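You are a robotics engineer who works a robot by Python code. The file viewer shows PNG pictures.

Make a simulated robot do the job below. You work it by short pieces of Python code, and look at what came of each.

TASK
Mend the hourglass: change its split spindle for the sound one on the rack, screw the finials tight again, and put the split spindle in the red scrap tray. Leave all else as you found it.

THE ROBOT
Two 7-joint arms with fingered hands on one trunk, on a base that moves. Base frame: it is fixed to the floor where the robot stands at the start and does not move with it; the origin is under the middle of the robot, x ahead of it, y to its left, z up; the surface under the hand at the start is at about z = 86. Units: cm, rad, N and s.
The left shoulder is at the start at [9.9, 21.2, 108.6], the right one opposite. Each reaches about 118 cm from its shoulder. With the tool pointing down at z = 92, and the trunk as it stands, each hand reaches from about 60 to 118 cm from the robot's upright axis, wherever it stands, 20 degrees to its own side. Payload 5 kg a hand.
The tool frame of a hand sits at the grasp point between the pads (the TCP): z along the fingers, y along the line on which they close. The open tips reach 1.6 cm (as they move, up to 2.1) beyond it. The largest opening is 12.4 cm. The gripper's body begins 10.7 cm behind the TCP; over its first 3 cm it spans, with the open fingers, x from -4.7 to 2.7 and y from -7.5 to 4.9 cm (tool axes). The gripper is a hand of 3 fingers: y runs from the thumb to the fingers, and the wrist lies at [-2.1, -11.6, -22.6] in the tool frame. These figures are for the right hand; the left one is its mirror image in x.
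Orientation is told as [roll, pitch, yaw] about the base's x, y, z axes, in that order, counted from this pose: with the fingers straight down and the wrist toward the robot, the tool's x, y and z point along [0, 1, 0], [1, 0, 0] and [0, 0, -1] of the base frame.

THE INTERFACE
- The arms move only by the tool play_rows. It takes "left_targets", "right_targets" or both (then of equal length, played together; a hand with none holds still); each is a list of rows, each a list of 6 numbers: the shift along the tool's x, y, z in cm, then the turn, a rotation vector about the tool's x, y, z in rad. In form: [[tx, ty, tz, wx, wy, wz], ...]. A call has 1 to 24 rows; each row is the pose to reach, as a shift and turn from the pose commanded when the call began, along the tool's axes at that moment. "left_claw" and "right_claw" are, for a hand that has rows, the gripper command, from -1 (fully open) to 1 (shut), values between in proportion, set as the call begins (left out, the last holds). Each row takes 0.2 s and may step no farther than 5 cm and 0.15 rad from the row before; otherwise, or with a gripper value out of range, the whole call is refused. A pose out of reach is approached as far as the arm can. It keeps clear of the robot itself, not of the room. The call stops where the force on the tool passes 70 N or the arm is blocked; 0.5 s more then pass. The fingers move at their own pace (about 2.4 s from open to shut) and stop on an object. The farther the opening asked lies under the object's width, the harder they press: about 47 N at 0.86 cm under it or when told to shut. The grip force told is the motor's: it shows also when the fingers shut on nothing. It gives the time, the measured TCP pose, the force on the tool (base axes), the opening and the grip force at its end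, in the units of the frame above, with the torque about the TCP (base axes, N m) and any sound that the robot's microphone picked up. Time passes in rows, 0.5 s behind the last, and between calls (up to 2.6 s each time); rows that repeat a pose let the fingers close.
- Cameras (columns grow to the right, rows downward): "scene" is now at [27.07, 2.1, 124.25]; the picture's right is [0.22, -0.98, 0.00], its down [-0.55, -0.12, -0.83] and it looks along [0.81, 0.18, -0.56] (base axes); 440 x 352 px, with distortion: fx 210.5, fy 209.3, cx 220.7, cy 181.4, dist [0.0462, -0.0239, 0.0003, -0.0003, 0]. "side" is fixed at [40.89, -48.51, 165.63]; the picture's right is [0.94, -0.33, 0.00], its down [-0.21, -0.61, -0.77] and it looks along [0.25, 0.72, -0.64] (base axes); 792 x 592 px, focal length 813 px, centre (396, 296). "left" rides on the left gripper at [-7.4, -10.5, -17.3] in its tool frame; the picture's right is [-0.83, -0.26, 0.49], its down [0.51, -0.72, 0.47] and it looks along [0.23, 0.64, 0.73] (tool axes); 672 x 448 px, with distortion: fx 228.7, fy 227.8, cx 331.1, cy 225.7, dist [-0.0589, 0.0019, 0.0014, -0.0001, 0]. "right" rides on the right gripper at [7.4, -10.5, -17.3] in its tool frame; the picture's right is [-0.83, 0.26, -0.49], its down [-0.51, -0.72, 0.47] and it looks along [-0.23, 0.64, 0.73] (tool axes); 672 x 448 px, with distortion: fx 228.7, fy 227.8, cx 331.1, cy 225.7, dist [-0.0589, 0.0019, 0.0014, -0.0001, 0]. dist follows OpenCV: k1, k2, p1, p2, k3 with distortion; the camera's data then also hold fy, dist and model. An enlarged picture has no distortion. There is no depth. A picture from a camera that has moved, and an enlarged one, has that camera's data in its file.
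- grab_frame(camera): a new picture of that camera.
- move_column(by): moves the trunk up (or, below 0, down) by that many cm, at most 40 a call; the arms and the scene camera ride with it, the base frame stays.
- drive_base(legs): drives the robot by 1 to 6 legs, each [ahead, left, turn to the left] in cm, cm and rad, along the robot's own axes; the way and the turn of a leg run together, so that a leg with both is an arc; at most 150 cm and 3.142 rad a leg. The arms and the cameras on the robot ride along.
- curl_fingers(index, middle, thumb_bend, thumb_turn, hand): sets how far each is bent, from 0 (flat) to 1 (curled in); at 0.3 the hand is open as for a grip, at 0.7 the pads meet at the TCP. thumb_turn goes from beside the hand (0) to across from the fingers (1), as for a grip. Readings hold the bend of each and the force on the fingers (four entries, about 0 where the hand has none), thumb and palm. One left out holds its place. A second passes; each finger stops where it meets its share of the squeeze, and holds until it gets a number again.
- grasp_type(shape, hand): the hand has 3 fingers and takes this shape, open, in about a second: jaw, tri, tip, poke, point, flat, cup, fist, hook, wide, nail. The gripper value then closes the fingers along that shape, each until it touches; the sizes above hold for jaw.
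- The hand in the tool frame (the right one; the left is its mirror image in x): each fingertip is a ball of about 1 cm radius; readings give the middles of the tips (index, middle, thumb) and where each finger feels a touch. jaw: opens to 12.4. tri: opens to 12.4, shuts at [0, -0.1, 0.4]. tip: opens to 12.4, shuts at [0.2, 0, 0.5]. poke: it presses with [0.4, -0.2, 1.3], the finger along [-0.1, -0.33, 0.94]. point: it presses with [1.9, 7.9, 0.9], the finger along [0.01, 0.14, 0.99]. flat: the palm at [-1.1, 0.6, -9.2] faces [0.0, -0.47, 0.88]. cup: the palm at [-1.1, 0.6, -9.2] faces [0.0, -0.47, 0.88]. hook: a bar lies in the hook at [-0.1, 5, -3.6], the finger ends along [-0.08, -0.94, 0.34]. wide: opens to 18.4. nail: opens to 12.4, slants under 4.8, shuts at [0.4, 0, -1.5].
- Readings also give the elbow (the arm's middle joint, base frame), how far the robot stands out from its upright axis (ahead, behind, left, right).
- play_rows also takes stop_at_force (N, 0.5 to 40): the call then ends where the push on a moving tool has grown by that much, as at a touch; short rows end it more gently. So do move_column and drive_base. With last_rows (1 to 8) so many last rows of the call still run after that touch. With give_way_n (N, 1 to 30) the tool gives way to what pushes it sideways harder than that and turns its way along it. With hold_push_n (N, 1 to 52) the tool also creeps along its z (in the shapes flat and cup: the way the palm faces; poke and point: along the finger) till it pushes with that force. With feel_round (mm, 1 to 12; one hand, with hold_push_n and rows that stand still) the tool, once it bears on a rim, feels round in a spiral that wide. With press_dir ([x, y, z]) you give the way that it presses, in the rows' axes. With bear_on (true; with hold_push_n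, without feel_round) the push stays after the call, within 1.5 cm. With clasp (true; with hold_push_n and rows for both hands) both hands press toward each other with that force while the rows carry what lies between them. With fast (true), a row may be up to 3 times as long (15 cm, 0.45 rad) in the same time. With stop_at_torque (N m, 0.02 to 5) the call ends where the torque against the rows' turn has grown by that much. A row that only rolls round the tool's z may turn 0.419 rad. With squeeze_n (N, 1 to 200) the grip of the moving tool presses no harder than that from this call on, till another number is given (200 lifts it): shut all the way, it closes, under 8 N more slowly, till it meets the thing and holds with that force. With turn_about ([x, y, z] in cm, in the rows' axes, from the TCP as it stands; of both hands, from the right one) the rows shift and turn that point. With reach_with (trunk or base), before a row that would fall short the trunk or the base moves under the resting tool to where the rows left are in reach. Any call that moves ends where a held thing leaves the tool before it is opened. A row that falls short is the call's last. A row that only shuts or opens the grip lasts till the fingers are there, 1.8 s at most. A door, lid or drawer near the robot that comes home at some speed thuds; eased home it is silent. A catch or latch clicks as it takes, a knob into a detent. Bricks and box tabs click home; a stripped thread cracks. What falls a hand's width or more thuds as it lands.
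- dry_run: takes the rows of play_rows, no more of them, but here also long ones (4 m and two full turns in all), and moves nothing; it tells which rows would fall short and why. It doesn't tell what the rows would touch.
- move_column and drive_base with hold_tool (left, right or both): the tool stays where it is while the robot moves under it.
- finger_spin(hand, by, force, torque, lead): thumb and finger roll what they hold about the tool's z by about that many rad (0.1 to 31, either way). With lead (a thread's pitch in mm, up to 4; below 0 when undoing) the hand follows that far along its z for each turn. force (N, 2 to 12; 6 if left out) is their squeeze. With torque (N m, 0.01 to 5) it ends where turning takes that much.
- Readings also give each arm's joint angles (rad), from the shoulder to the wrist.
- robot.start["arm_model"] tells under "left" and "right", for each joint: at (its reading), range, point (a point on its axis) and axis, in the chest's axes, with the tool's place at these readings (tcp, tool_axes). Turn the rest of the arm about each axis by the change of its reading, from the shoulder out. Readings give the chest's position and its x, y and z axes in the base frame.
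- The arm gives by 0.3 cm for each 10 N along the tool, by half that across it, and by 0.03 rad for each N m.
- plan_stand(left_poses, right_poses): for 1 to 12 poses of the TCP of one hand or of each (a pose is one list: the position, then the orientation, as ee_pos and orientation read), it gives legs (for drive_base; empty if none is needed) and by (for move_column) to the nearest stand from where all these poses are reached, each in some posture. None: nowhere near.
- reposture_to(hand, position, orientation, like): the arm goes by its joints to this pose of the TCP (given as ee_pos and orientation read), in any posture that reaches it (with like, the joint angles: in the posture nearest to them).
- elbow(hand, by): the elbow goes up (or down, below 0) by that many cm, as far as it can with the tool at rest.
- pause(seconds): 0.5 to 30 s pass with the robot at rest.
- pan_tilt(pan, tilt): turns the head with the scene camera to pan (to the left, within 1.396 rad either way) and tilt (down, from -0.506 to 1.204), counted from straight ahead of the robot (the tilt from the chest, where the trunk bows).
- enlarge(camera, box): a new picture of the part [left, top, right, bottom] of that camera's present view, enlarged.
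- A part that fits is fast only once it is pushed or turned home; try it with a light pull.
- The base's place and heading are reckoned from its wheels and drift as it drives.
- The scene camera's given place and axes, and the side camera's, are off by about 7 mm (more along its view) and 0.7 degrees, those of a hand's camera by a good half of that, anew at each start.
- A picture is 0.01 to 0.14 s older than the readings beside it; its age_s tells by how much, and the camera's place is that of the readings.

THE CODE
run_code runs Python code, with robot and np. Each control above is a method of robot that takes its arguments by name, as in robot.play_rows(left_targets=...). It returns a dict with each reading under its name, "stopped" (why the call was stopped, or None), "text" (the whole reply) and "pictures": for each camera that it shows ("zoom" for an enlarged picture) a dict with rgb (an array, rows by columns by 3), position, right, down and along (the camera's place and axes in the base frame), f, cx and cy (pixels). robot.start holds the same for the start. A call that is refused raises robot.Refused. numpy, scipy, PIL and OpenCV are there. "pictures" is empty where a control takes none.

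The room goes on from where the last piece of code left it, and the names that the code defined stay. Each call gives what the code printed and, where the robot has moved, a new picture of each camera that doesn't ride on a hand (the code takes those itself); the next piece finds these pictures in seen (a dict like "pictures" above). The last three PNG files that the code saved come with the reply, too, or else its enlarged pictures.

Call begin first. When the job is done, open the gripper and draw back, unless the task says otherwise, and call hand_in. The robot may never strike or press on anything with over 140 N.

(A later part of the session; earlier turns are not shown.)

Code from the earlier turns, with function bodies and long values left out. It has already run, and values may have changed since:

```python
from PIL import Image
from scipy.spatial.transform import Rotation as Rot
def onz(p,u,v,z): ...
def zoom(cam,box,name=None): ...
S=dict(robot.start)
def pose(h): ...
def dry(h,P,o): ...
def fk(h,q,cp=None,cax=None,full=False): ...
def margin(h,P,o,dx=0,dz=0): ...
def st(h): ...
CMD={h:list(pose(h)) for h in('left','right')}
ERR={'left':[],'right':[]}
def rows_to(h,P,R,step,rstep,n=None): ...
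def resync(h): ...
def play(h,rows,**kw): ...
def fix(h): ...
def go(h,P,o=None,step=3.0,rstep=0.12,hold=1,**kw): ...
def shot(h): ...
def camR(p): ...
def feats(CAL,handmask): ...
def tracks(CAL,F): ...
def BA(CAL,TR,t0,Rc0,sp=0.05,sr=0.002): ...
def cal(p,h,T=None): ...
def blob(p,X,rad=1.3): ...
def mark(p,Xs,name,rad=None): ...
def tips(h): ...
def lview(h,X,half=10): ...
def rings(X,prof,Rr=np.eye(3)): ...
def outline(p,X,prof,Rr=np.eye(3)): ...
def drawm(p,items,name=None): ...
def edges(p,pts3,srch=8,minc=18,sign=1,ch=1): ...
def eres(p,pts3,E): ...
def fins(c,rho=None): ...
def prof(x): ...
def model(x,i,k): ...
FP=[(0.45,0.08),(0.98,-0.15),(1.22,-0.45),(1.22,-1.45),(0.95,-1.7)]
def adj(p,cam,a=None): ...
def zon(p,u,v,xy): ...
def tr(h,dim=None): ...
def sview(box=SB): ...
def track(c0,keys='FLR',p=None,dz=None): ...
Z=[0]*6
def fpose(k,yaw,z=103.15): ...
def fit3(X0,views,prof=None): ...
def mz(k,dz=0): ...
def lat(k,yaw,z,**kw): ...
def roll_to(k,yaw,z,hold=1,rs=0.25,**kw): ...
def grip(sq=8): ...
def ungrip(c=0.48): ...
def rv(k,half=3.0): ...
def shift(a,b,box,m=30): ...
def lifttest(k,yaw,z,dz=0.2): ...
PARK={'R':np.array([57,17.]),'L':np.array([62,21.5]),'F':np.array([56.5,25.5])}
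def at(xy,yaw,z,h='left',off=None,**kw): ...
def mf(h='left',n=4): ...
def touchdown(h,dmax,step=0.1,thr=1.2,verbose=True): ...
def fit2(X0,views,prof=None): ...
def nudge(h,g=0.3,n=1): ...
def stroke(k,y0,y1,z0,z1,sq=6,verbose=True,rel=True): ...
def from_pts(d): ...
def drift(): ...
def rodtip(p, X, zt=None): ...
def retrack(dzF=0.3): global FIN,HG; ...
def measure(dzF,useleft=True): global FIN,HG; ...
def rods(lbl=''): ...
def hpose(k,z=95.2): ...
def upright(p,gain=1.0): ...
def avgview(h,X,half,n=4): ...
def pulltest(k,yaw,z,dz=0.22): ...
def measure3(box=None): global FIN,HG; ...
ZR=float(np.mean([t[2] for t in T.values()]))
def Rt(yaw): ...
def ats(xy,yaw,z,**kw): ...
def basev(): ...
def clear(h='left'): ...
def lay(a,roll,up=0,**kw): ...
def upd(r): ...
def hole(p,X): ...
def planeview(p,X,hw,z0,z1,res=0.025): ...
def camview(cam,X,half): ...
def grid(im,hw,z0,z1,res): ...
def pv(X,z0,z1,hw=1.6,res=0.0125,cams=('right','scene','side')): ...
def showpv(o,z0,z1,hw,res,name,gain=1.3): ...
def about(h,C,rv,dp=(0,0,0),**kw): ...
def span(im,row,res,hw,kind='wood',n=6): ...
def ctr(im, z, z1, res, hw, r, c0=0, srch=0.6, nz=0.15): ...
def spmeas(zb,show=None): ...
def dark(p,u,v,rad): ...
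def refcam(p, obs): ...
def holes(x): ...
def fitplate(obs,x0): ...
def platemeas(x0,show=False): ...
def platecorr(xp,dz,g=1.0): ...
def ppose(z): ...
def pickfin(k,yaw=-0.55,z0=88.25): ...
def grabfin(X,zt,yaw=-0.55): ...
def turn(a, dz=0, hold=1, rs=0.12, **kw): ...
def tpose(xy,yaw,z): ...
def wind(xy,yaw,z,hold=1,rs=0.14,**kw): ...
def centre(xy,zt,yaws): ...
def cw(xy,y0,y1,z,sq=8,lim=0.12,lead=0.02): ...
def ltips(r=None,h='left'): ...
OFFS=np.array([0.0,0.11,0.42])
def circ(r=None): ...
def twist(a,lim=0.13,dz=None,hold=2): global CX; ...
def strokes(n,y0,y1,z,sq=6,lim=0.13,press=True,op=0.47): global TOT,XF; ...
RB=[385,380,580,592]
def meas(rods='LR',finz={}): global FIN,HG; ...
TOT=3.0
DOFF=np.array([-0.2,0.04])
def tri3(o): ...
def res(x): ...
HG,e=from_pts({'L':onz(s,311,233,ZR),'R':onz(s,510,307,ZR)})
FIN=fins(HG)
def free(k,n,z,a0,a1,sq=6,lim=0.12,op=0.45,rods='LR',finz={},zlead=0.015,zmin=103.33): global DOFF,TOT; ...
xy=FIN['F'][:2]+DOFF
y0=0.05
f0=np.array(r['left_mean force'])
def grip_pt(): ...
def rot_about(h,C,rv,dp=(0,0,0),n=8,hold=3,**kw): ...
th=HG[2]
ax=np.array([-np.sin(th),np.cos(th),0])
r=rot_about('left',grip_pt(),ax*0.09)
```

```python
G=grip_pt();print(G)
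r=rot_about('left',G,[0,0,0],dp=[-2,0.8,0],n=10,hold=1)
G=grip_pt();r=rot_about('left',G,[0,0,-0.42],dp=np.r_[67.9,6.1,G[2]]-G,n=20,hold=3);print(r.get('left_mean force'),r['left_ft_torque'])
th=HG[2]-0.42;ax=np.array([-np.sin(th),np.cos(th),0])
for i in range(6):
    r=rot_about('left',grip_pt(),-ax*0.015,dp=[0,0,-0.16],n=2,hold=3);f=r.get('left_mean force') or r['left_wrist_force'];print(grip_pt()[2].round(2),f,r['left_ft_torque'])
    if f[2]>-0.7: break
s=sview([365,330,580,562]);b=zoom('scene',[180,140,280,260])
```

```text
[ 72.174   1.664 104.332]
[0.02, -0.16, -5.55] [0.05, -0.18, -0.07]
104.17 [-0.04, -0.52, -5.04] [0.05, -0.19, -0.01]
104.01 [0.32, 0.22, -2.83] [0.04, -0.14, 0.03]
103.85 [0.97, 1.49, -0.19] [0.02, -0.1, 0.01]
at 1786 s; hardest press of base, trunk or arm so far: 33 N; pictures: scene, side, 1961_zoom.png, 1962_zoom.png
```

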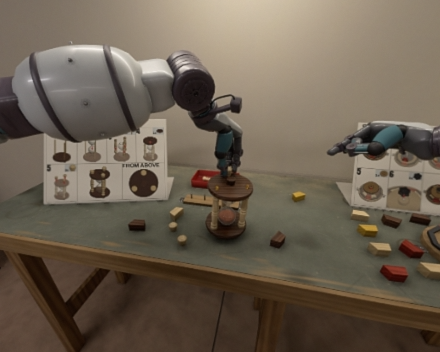

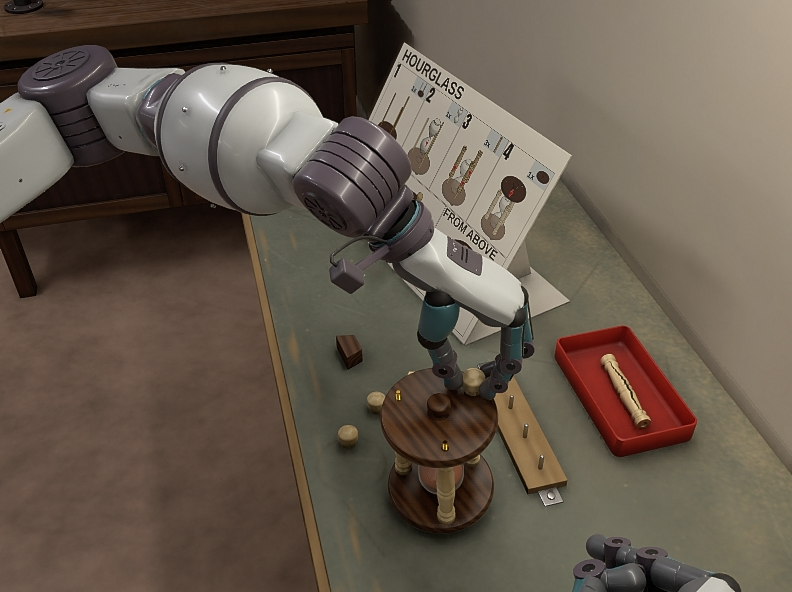

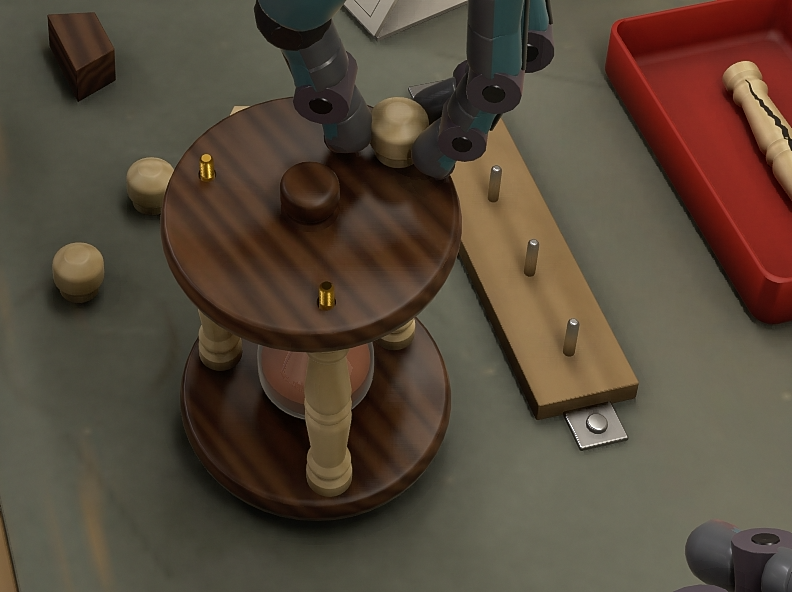

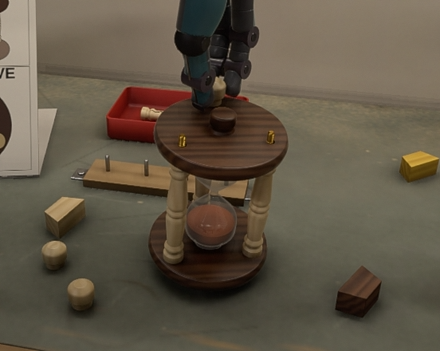

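```python
def settle(zmin,n=10):
    r=play('left',[Z]*3)
    for i in range(n):
        f=np.array(r.get('left_mean force') or r['left_wrist_force'])+[0,0,0.15];g=grip_pt()
        print(g.round(2),f.round(2),r['left_ft_torque'])
        if g[2]<=zmin+0.03 and np.linalg.norm(f[:2])<0.6: break
        d=np.r_[np.clip(f[:2]*0.15,-0.25,0.25),-0.1 if (g[2]>zmin and f[2]<1.0) else 0]
        r=rot_about('left',g,[0,0,0],dp=d,n=2,hold=3)
r=rot_about('left',grip_pt(),-ax*0.045,dp=np.r_[0.25*np.cos(th),0.25*np.sin(th)+0.15,-0.1],n=4,hold=3)
settle(103.38)
s=sview([365,330,580,562]);b=zoom('scene',[180,140,280,260])
```

```text
[ 68.14   6.33 103.75] [1.12 1.42 0.21] [-0.01, -0.06, -0.01]
[ 68.31   6.54 103.65] [ 0.28  0.94 -0.9 ] [-0.02, -0.05, -0.05]
[ 68.35   6.68 103.55] [0.98 1.52 1.11] [-0.03, -0.07, -0.04]
[ 68.5    6.91 103.55] [ 0.63 -0.2  -0.64] [-0.04, -0.04, -0.04]
[ 68.59   6.88 103.45] [1.46 0.04 0.56] [-0.03, -0.04, 0.04]
[ 68.81   6.88 103.35] [1.07 0.48 1.36] [-0.06, 0.0, 0.0]
[ 68.97   6.96 103.35] [ 0.52  0.39 -0.63] [-0.02, 0.04, 0.02]
[ 69.05   7.01 103.35] [ 0.46 -0.22  0.14] [-0.05, 0.07, -0.02]
at 1797 s; hardest press of base, trunk or arm so far: 33 N; pictures: scene, side, 1973_zoom.png, 1974_zoom.png
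```

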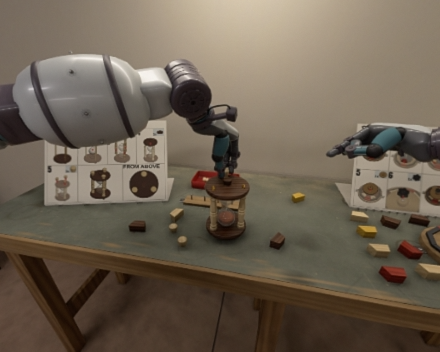

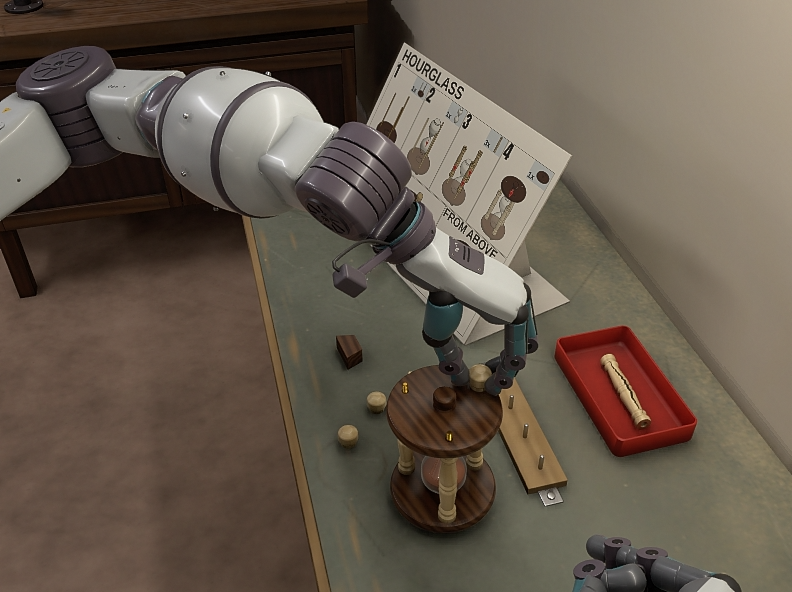

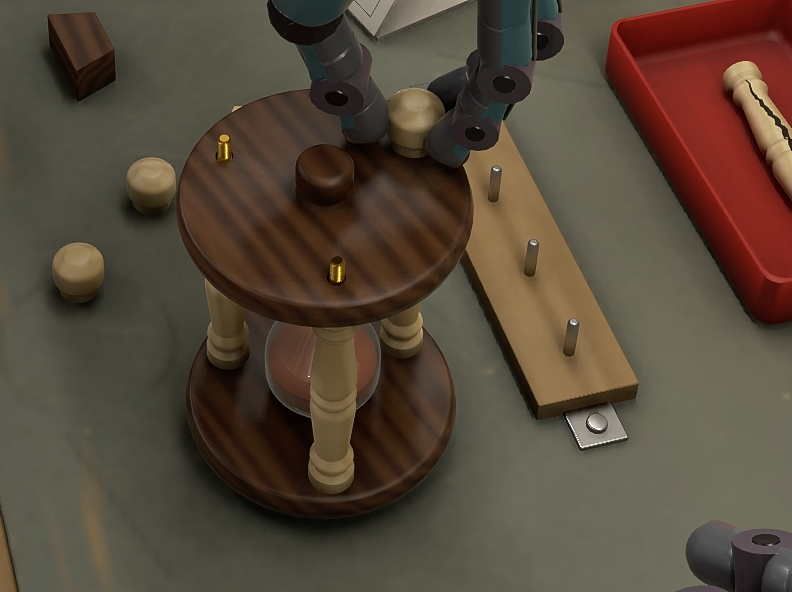

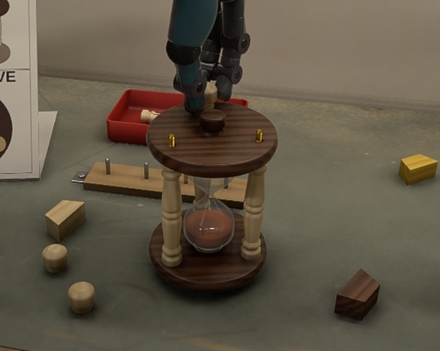

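```python
r=play('left',[Z]*3,left_claw=1.0,squeeze_n=10);r=play('left',[Z]*3,left_claw=1.0,squeeze_n=4);print(r.get('left_mean force'),circ(r))
play('left',[Z]*4,left_claw=0.45);go('left',CMD['left'][0]+[0,0,3],step=0.6,hold=2)
RB=[365,330,580,562];s=sview(RB)
HG,e=from_pts({'L':onz(s,224,139,ZR),'R':onz(s,337,261,ZR)}); FIN=fins(HG); print(HG,e)
s,e,d=meas('LR');print(HG,FIN,e);print(fit2(FIN['F']+[0,0,0.05],[s]))
o1=pv(FIN['F'],100.5,105.5,hw=2); showpv(o1,100.5,105.5,2,0.0125,'a.png');Image.fromarray(s['rgb']).save('b.png')
```

```text
[0.96, -0.25, 0.27] (array([ 68.92 ,   6.943, 103.439]), array([-0.094,  0.029]), np.float64(2.080418338954267))
[64.77   5.83   0.251] [-0.002  0.006  0.002 -0.006]
[65.183  5.959  0.256] {'F': array([ 69.66 ,   7.133, 103.932]), 'L': array([ 61.928,   9.25 , 103.932]), 'R': array([ 63.96 ,   1.495, 103.932])} 0.0020014187921173487
[ 69.644   7.199 103.982]
at 1803 s; hardest press of base, trunk or arm so far: 33 N; pictures: scene, side, a.png, b.png
```

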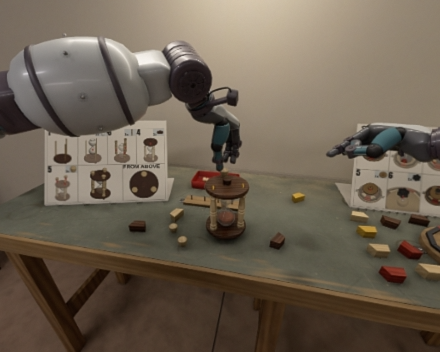

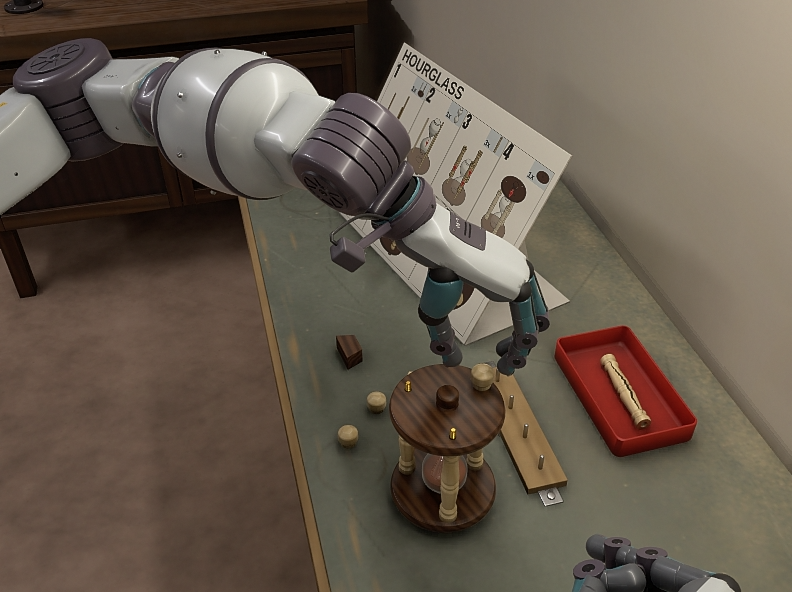

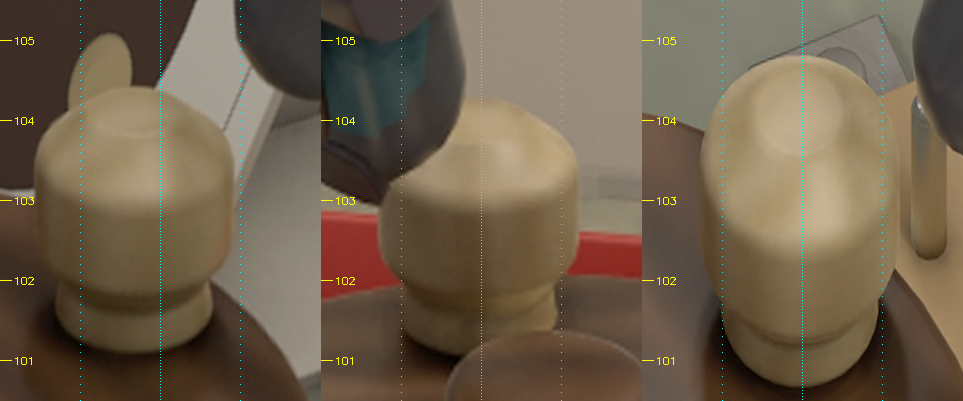

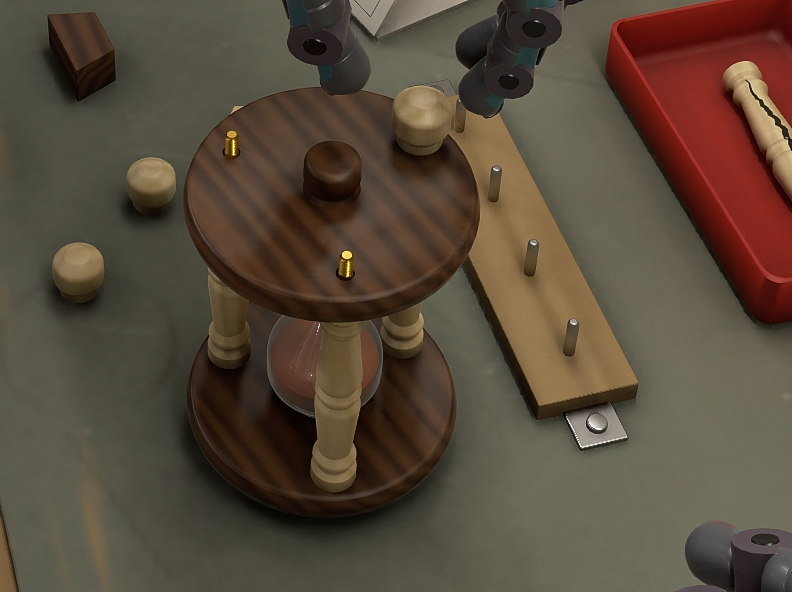

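```python
DOFF=np.array([-0.1,0.06])
wind(FIN['F'],-0.42,105.5,hold=2);nudge('left',0.4)
z=free('F',4,103.35,-0.68,-1.9,lim=0.12)
print(S["left joints allow a turn about the tool's z of"])
o1=pv(FIN['F'],100.5,105.5,hw=2); showpv(o1,100.5,105.5,2,0.0125,'a.png');Image.fromarray(sview(RB)['rgb']).save('b.png')
```

```text
c [-0.15  0.1 ] -> [-0.22  0.15] 2.06 X [ 69.47   6.97 103.47] F [0.58, 0.14, -0.01] Tz 0.02 yaw -1.646 ff [3.4, 3.6, 0.0, 0.1, 5.2, 0.1] RF [0.48, -0.35, -0.29] chest 114.46
   HG [65.453  5.871  0.213] d [ 0.271 -0.089 -0.043] e 0.01 off [-0.16 -0.13] z 103.28 TOT 15.2
c [0.01 0.04] -> [0.07 0.02] 2.05 X [ 69.9    7.01 103.19] F [0.37, 0.41, 0.97] Tz 0.04 yaw -1.691 ff [3.4, 4.4, 0.0, 0.0, 5.9, 0.1] RF [0.02, 0.08, 0.11] chest 114.4
   HG [65.527  5.86   0.204] d [ 0.074 -0.011 -0.009] e 0.01 off [-0.18  0.15] z 103.34 TOT 16.5
c [-0.02  0.01] -> [-0.02  0.02] 2.08 X [ 69.91   6.9  103.34] F [1.26, -0.22, 0.64] Tz 0.01 yaw -1.693 ff [1.8, 3.9, 0.1, 0.0, 3.1, 0.0] RF [-0.06, -0.03, -0.11] chest 114.13
   HG [65.665  5.871  0.203] d [ 0.138  0.011 -0.001] e 0.0 off [-0.09  0.14] z 103.23 TOT 17.7
c [0.05 0.04] -> [ 0.11 -0.06] 2.09 X [ 70.03   6.83 103.39] F [1.23, -0.74, 1.52] Tz 0.06 yaw -1.701 ff [2.9, 5.0, 0.0, 0.0, 5.3, 0.1] RF [-0.12, 0.12, -0.19] chest 113.88
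   HG [65.856  5.934  0.194] d [ 0.191  0.064 -0.01 ] e 0.02 off [-0.12  0.14] z 103.17 TOT 18.9
[1.745, -4.189]
at 1844 s; hardest press of base, trunk or arm so far: 33 N; pictures: scene, side, a.png, b.png
```

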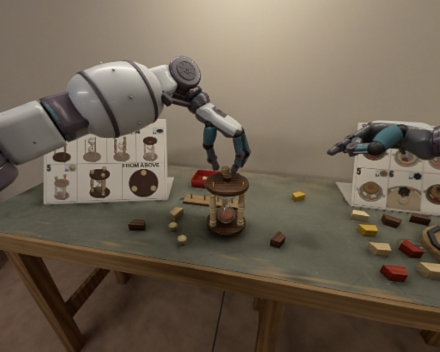

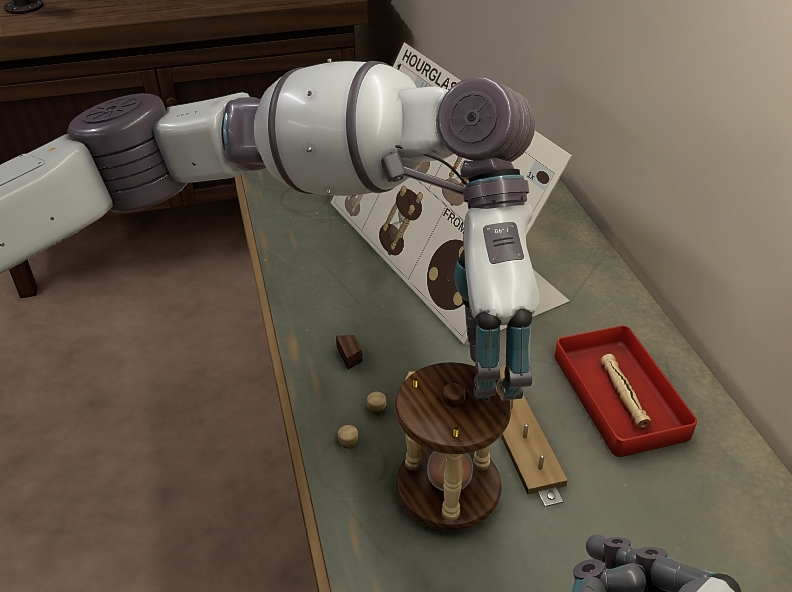

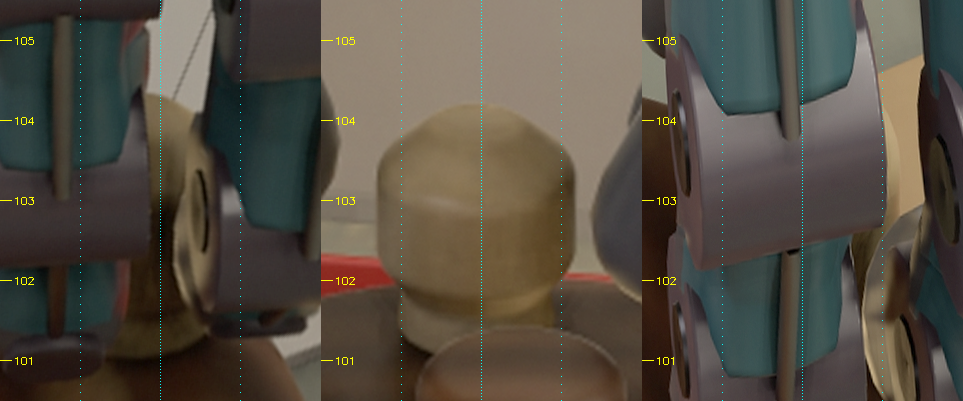

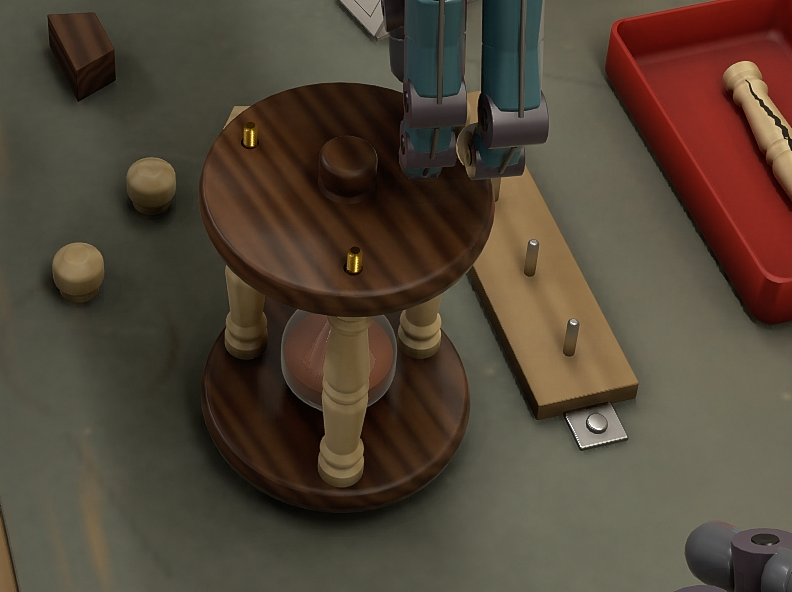

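```python
z=free('F',2,103.37,-0.68,-1.9,sq=9,lim=0.12)
print(S['left_orientation'],S['left_ft_torque'],S['left_finger forces'])
o1=pv(FIN['F'],100.5,105.5,hw=2); showpv(o1,100.5,105.5,2,0.0125,'a.png');Image.fromarray(sview(RB)['rgb']).save('b.png')
```

```text
c [0.03 0.07] -> [0.1  0.15] 1.93 X [ 70.35   6.69 103.33] F [0.93, -0.94, 1.35] Tz 0.03 yaw -1.712 ff [6.4, 7.5, 0.0, 0.0, 8.7, 0.0] RF [-0.05, 0.19, 0.27] chest 114.53
   HG [65.856  5.934  0.194] d [0. 0. 0.] e 0.78 off [-0.13  0.21] z 103.41 TOT 20.1
moved
[-0.001, -0.046, -1.712] [-0.01, 0.0, 0.0] [0.0, 0.0, 0.0, 0.0, 0.0, 0.0]
at 1854 s; hardest press of base, trunk or arm so far: 33 N; pictures: scene, side, a.png, b.png
```

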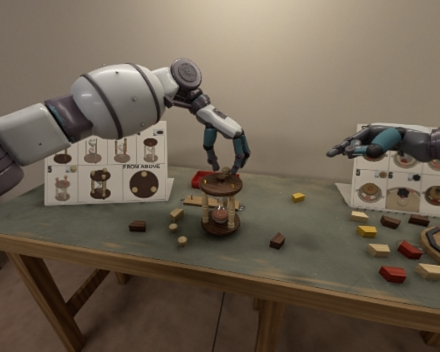

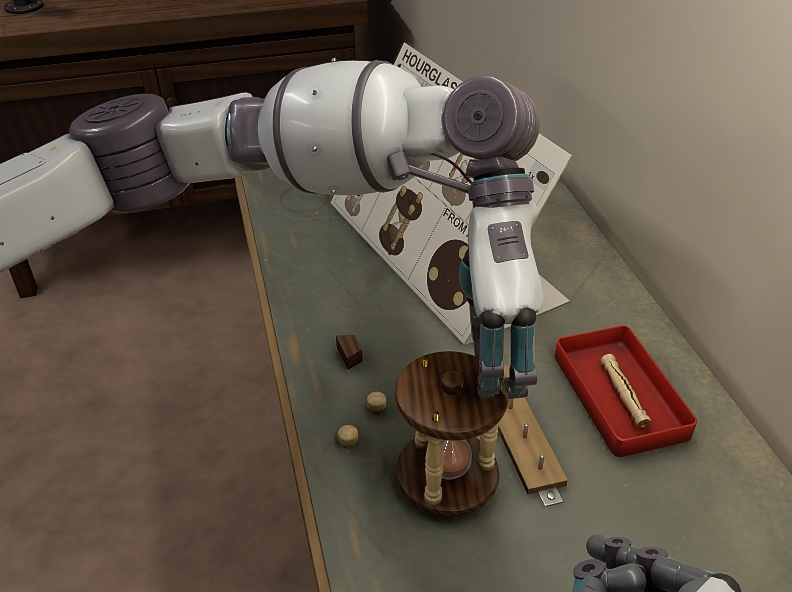

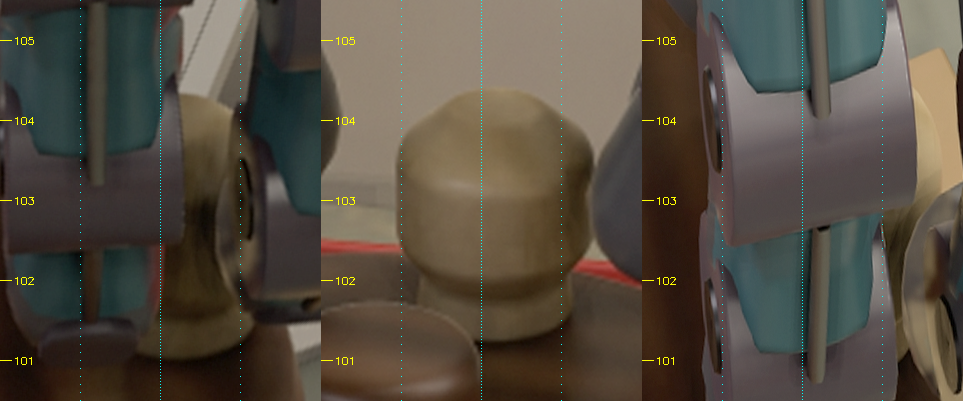

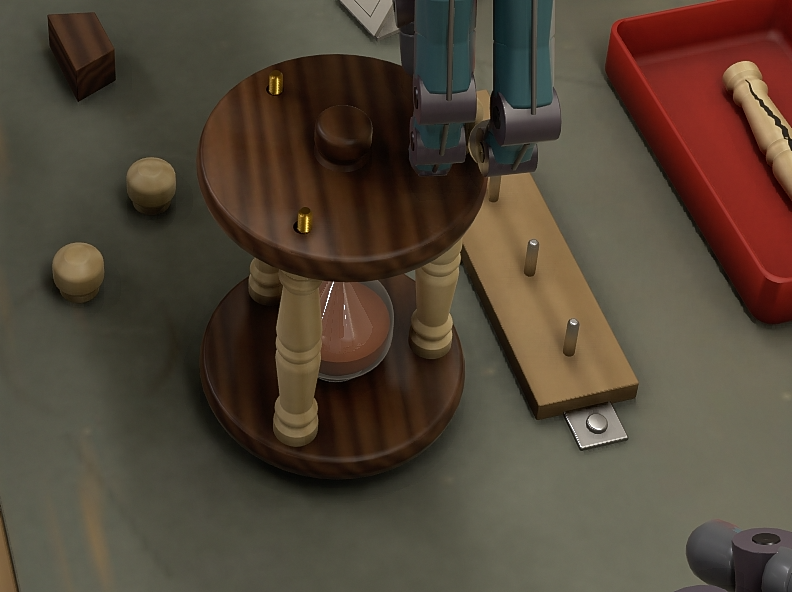

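```python
go('left',CMD['left'][0]+[0,0,5],step=1.0,hold=1)
s=sview(RB)
HG,e=from_pts({'L':onz(s,275,76,ZR),'R':onz(s,305,212,ZR)}); FIN=fins(HG); print(HG,e)
s,e,d=meas('LR');print(HG,FIN,e)
PK={k:fit2(np.r_[PARK[k],88.35],[sview([320,380,400,460])]) for k in 'RL'};print(PK)
X=PK['R'];ats(X,0.5,110,hold=1,left_claw=0.4);ats(X,0.5,92,hold=2);nudge('left',0.4)
a=lview('left',X-[0,0,0.8],3.5);ats(X,1.1,92,hold=2);nudge('left',0.3);b=lview('left',X-[0,0,0.8],3.5);ats(X,0.5,90.5,hold=2);nudge('left',0.3);c=lview('left',X-[0,0,0.8],3.5)
X1=fit3(fit2(X,[c]),[a,b,c]);X2=fit2(X,[c]);print(X1,X2,fit2(X,[a,b,c]))
Image.fromarray(np.hstack([drawm(p,[(X1,FP)])[:,150:520] for p in (a,b,c)])).save('a.png')
```

```text
[66.338  7.618 -0.205] [ 0.008  0.038 -0.008 -0.038]
[66.368  7.627 -0.211] {'F': array([ 70.893,   6.655, 103.932]), 'L': array([ 64.946,  12.031, 103.932]), 'R': array([ 63.264,   4.193, 103.932])} 0.02714023301003543
{'R': array([56.822, 16.979, 88.35 ]), 'L': array([61.941, 21.274, 88.35 ])}
[56.678 16.979 88.54 ] [56.703 17.073 88.35 ] [56.691 17.076 88.35 ]
at 1866 s; hardest press of base, trunk or arm so far: 33 N; pictures: scene, side, a.png
```

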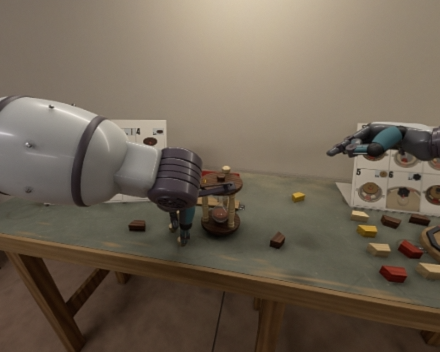

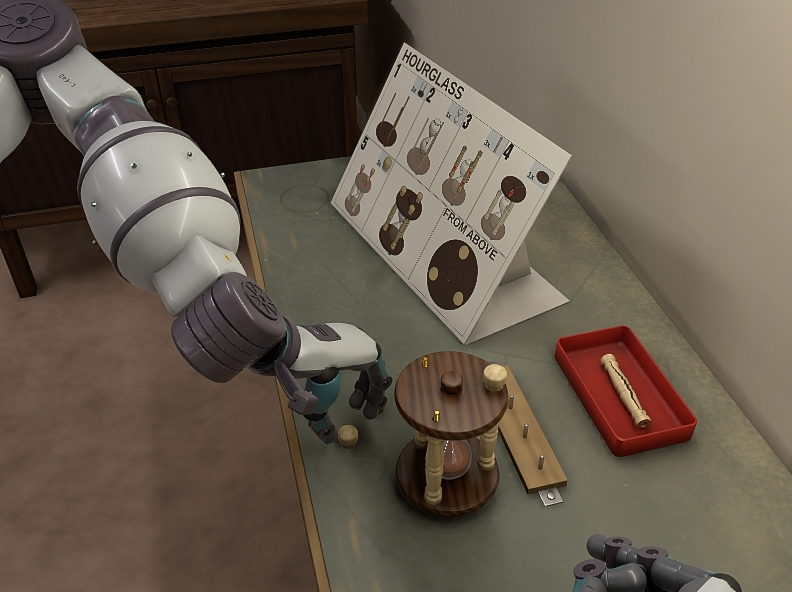

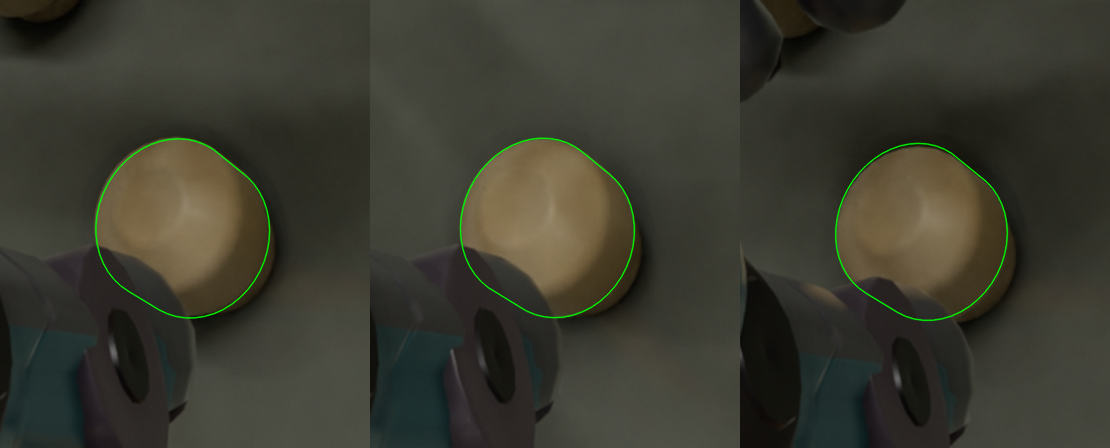

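```python
X=np.r_[56.7,17.05,88.4]
r=ats(X,0.5,87.75,step=0.6,hold=3);print(ERR['left'][-1][:3],r.get('left_mean force'),r['left_finger forces'])
r=grip(8);r=play('left',[Z]*2);print(circ(r),r['left_finger forces'],r.get('left_touch'),r.get('left_mean force'))
ats(X,0.5,88.75,step=0.25);ats(X,0.5,109,step=2.5)
yR=HG[2]-2.094+1.3;print(yR)
ats(FIN['R'],yR,108,hold=2);nudge('left',0.4);r=ats(FIN['R']+[-0.1,0.08,0],yR,105.3,step=0.8,hold=3);nudge('left',0.3);print(circ(r),r['left_finger forces'])
o1=pv(FIN['R'],101,107,hw=2); showpv(o1,101,107,2,0.0125,'a.png');print([o[1] for o in o1])
```

```text
[-0.025 -0.017  0.116] [0.02, -0.15, 0.31] [0.1, 0.0, 0.0, 0.0, 0.0, 0.0]
(array([56.363, 17.333, 87.841]), array([ 0.42 , -0.028]), np.float64(2.0372765710818395)) [3.9, 5.8, 0.0, 0.0, 7.8, 0.0] [[-0.72, 0.99, 0.52], [0.83, 1.11, 0.38], [0.13, -1.07, 0.39]] [-0.1, -0.18, 0.01]
-1.0053700958638745
(array([ 63.394,   4.578, 105.306]), array([ 0.321, -0.014]), np.float64(2.0473712218085467)) [1.6, 5.7, 0.0, 0.0, 6.0, 0.0]
[array([ 0.979, -0.205,  0.   ]), array([ 0.05 , -0.999,  0.   ]), array([ 0.921, -0.39 ,  0.   ])]
at 1880 s; hardest press of base, trunk or arm so far: 33 N; pictures: scene, side, a.png
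```

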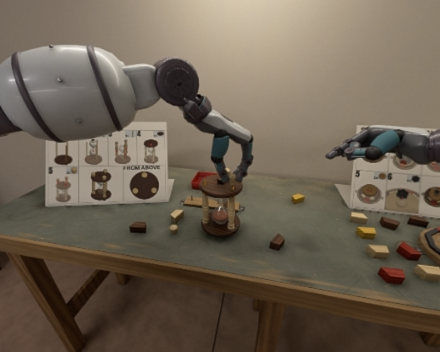

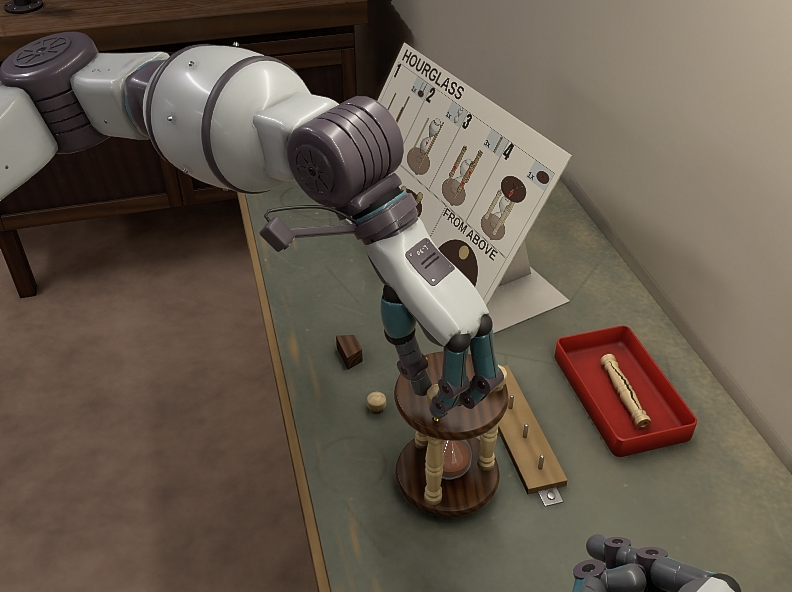

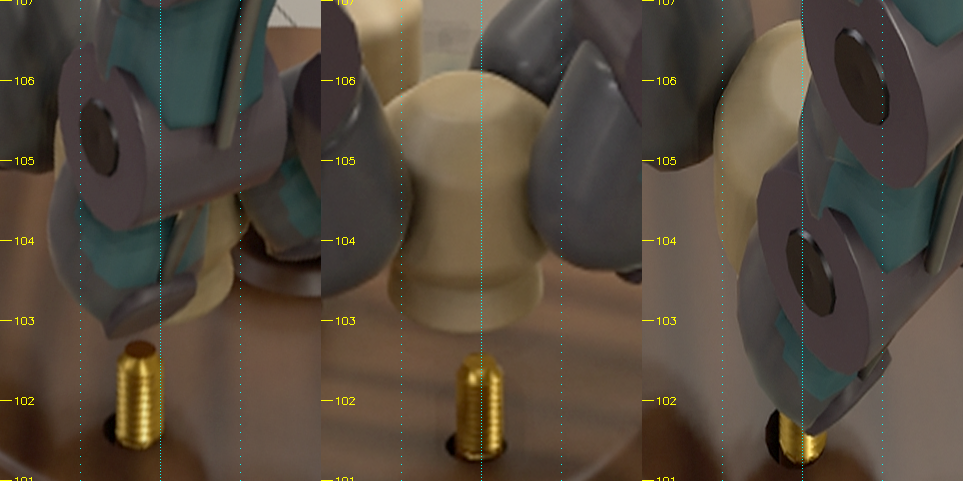

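```python
def fin_pt(c=None):
    P,R=CMD['left'];return P+R@np.r_[CF,0.42]
CF=np.array([0.36,-0.02])
r=rot_about('left',fin_pt(),[0,0,0.55],dp=[-0.25,-0.24,-0.3],n=6,hold=3);print(circ(r),ERR['left'][-1][:3])
o1=pv(FIN['R'],101,107,hw=2); showpv(o1,101,107,2,0.0125,'a.png')
```

```text
(array([ 63.106,   4.406, 105.023]), array([ 0.418, -0.045]), np.float64(2.0283253734111573)) [-0.057 -0.001  0.071]
at 1882 s; hardest press of base, trunk or arm so far: 33 N; pictures: scene, side, a.png
```

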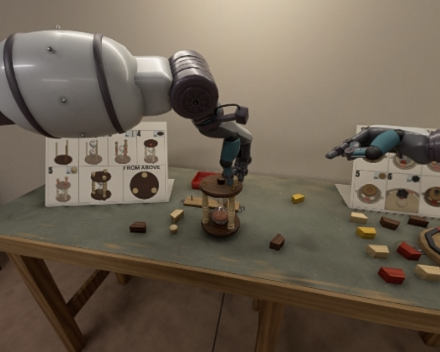

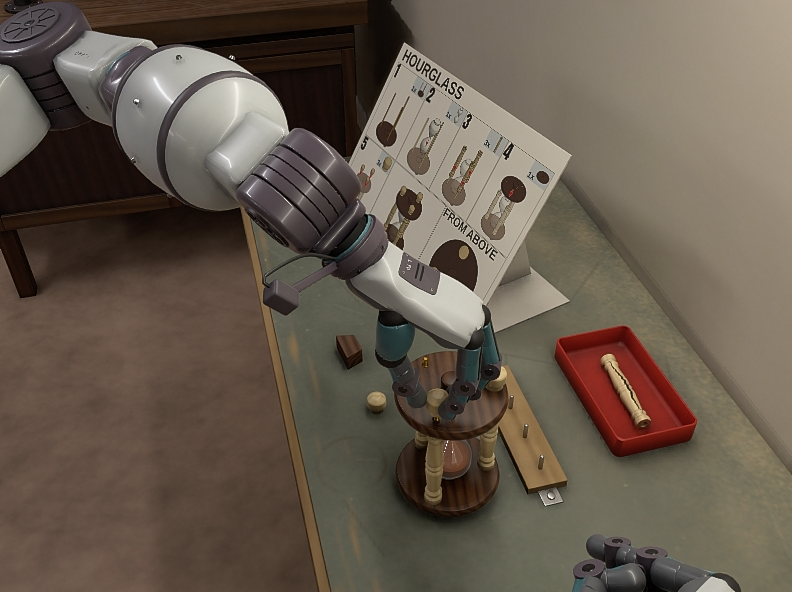

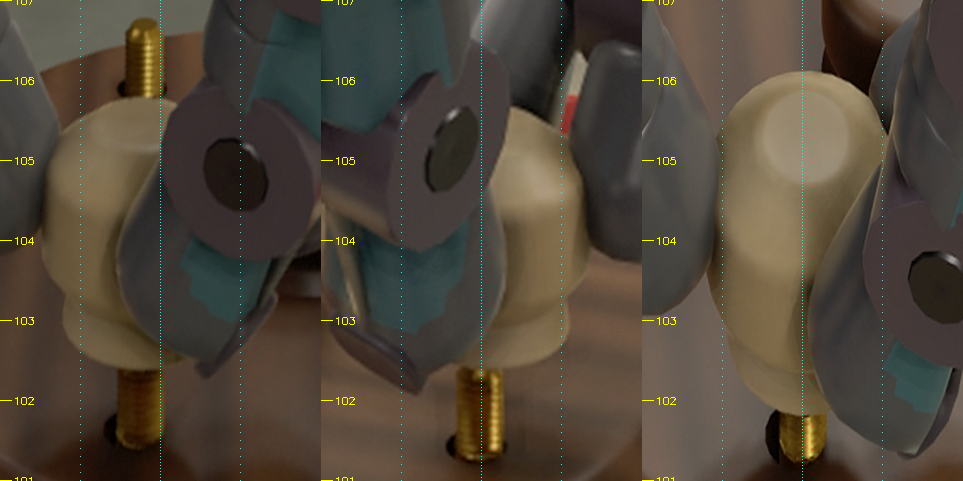

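```python
r=rot_about('left',fin_pt(),[0,0,0],dp=[0,0.14,-0.15],n=2,hold=2)
touchdown('left',1.3,0.1,thr=1.3);print(circ(),fin_pt())
o1=pv(FIN['R'],101,107,hw=2); showpv(o1,101,107,2,0.0125,'a.png')
```

```text
105.17 [-0.01 -0.29  0.13] | 105.07 [ 0.16 -0.3   0.01] | 104.97 [ 0.04 -0.36  0.43] | 104.87 [-0.29 -0.17  0.34] | 104.77 [ 0.06 -0.08  0.41] | 104.67 [ 0.01 -0.49  0.37] | 104.57 [ 0.27 -0.05  0.37] | 104.47 [-0.17 -0.31 -0.6 ] | 104.37 [-0.23 -0.67 -0.02] | 104.27 [-0.14 -0.31  1.94] | touch
(array([ 63.023,   4.517, 103.922]), array([ 0.427, -0.076]), np.float64(2.0531211584353266)) [ 63.156   4.484 103.848]
at 1895 s; hardest press of base, trunk or arm so far: 33 N; pictures: scene, side, a.png
```

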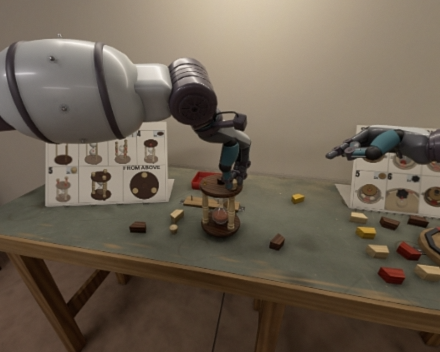

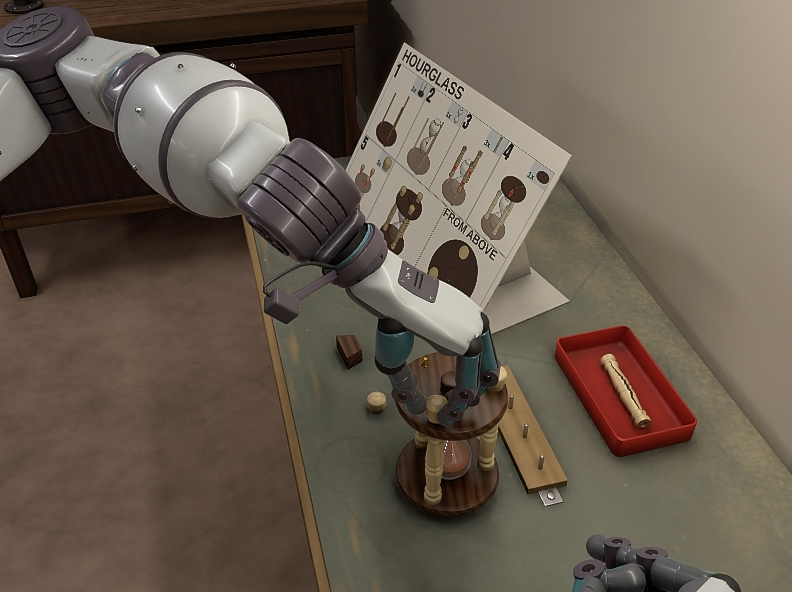

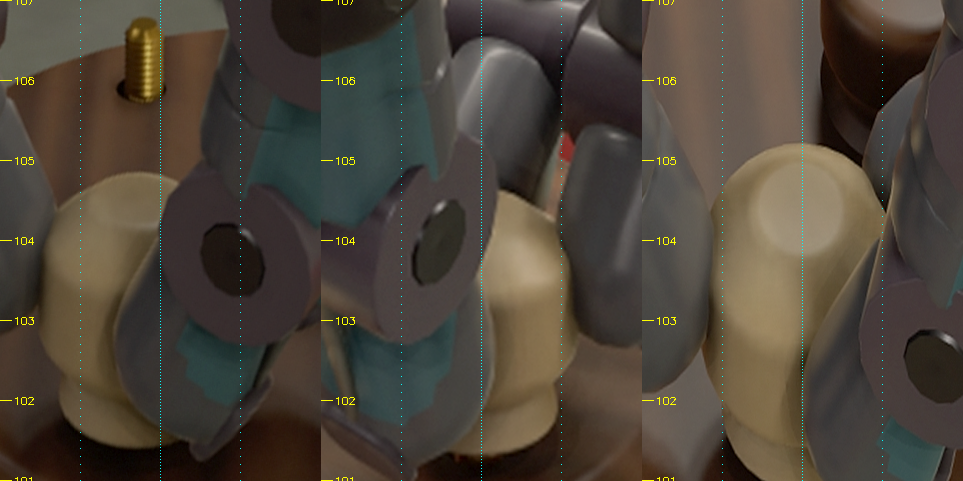

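```python
CX=fin_pt();r=turn(-1.12,-0.06,hold=3,rs=0.1,stop_at_torque=0.12);print(r.get('left_mean force'),r['left_ft_torque'],circ(r))
r=turn(0,0.35,hold=5);print('pull',r.get('left_mean force'))
r=turn(0,-0.3,hold=4);print('back',r.get('left_mean force'),circ(r))
o1=pv(FIN['R'],101,107,hw=2); showpv(o1,101,107,2,0.0125,'a.png')
```

```text
[-0.87, -1.18, 2.52] [-0.02, -0.02, 0.04] (array([ 63.183,   4.271, 103.936]), array([0.394, 0.052]), np.float64(1.9328233786401052))
pull [0.14, -0.03, -2.23]
back [-1.44, -0.77, 1.89] (array([ 63.101,   4.41 , 103.921]), array([0.351, 0.065]), np.float64(1.9851046133119716))
at 1901 s; hardest press of base, trunk or arm so far: 33 N; pictures: scene, side, a.png
```

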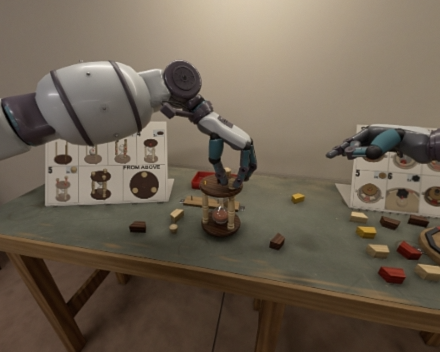

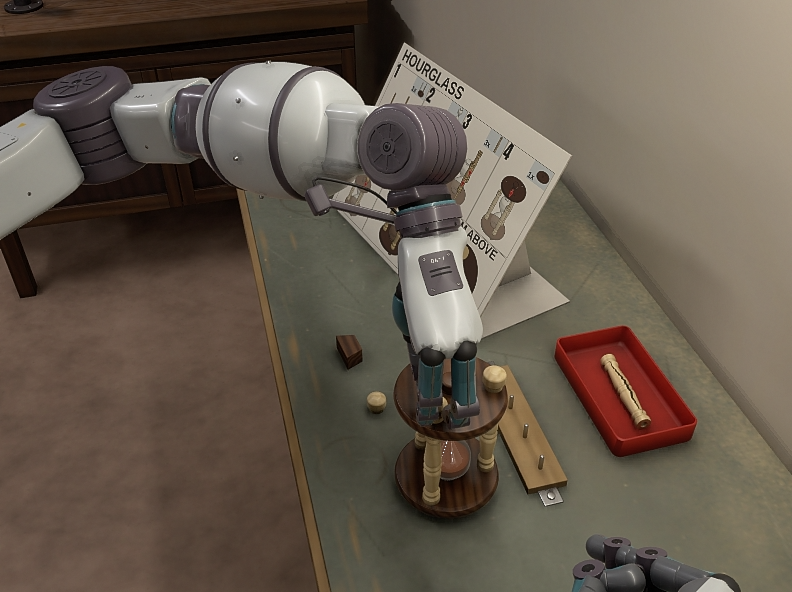

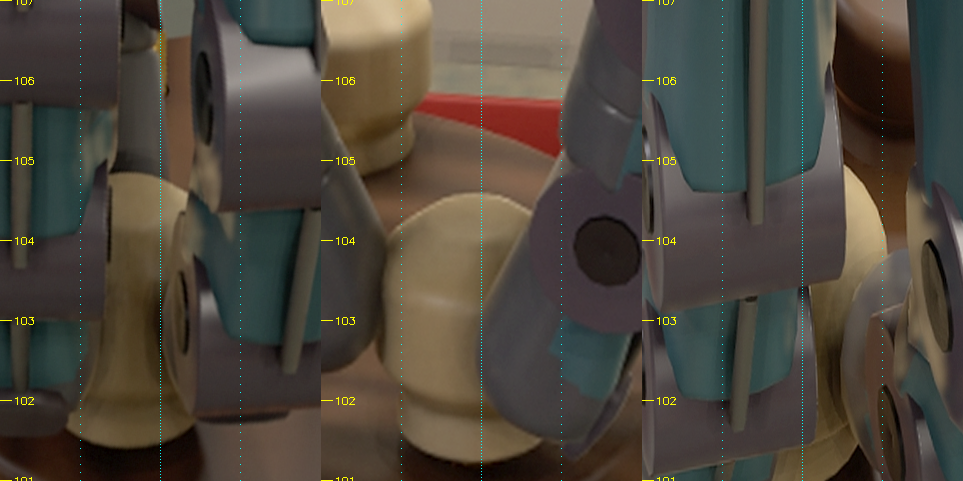

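```python
PHI={'F':0,'L':2*np.pi/3,'R':-2*np.pi/3}
def free2(k,n,z,a0,a1,sq=6,lim=0.12,op=0.45,rods='L',finz={'F':0},zlead=0.02,zmin=103.36,bias=(0,0)):
    global TOT,CX
    for i in range(n):
        y0=HG[2]+PHI[k]+a0
        wind(FIN[k][:2]+DOFF,y0,z+0.8,hold=2,rs=0.149);nudge('left',0.3)
        s,e,d=meas(rods,finz)
        if e>0.15 or abs(d[2])>0.12 or np.linalg.norm(d[:2])>0.7: print('moved',e,d);return z
        y0=HG[2]+PHI[k]+a0;y1=y0+a1-a0;xy=FIN[k][:2]+DOFF
        r=wind(xy,y0,z,hold=2)
        if max(r['left_finger forces'])>0.45: print('touch before grip',r['left_finger forces'],r.get('left_touch'));wind(xy,y0,z+0.8);return z
        r=grip(sq);Xc,c,rad=circ(r)
        if np.linalg.norm(c-OFFS[:2])>0.6 or not 1.8<rad<2.2 or min(np.array(r['left_finger forces'])[[0,1,4]])<0.2:
            print('bad grip',Xc,c,rad,r['left_finger forces']);play('left',[Z]*3,left_claw=op);wind(xy,y0,z+0.8);return z
        P,R=CMD['left'];CX=P+R@np.r_[(c+OFFS[:2])/2,0.42]
        r=rot_about('left',CX,[0,0,y1-y0],dp=[bias[0],bias[1],-0.015],n=int(np.ceil(abs(y1-y0)/0.14)),hold=2,stop_at_torque=lim)
        TOT+=y0-r['left_orientation'][2];z=max(zmin,z-zlead*(y0-y1))
        print('HG',HG.round(2),'d',d.round(2),'off',(Xc[:2]-FIN[k][:2]).round(2),'z',Xc[2].round(2),'rad',round(rad,2),'F',r.get('left_mean force'),'Tz',r['left_ft_torque'][2],'TOT',round(TOT,1),'ch',r['chest position'][2])
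        if r['stopped']: return z
        play('left',[Z]*3,left_claw=op)
        go('left',CMD['left'][0]+[0,0,0.8],hold=1)
    return z
turn(0,0.12,hold=2);play('left',[Z]*4,left_claw=0.45);go('left',CMD['left'][0]+[0,0,0.6],hold=1)
TOT=1.1;DOFF=np.array([-0.14,0.14])
z=free2('R',4,103.8,1.88,0.7)
Image.fromarray(sview(RB)['rgb']).save('b.png')
```

```text
HG [66.24  7.59 -0.24] d [-0.13 -0.03 -0.02] off [-0.22 -0.1 ] z 103.75 rad 2.02 F [-0.06, 0.42, 0.46] Tz -0.01 TOT 2.3 ch 114.82
HG [66.13  7.52 -0.27] d [-0.11 -0.07 -0.04] off [-0.24 -0.05] z 103.67 rad 2.11 F [-0.62, 0.72, 0.18] Tz -0.01 TOT 3.5 ch 114.94
HG [65.94  7.31 -0.33] d [-0.19 -0.21 -0.05] off [ 0.01 -0.12] z 103.75 rad 2.09 F [-1.64, -0.37, 1.05] Tz 0.03 TOT 4.6 ch 114.92
moved 0.17403706307624667 [0. 0. 0.]
at 1939 s; hardest press of base, trunk or arm so far: 33 N; pictures: scene, side, b.png
```

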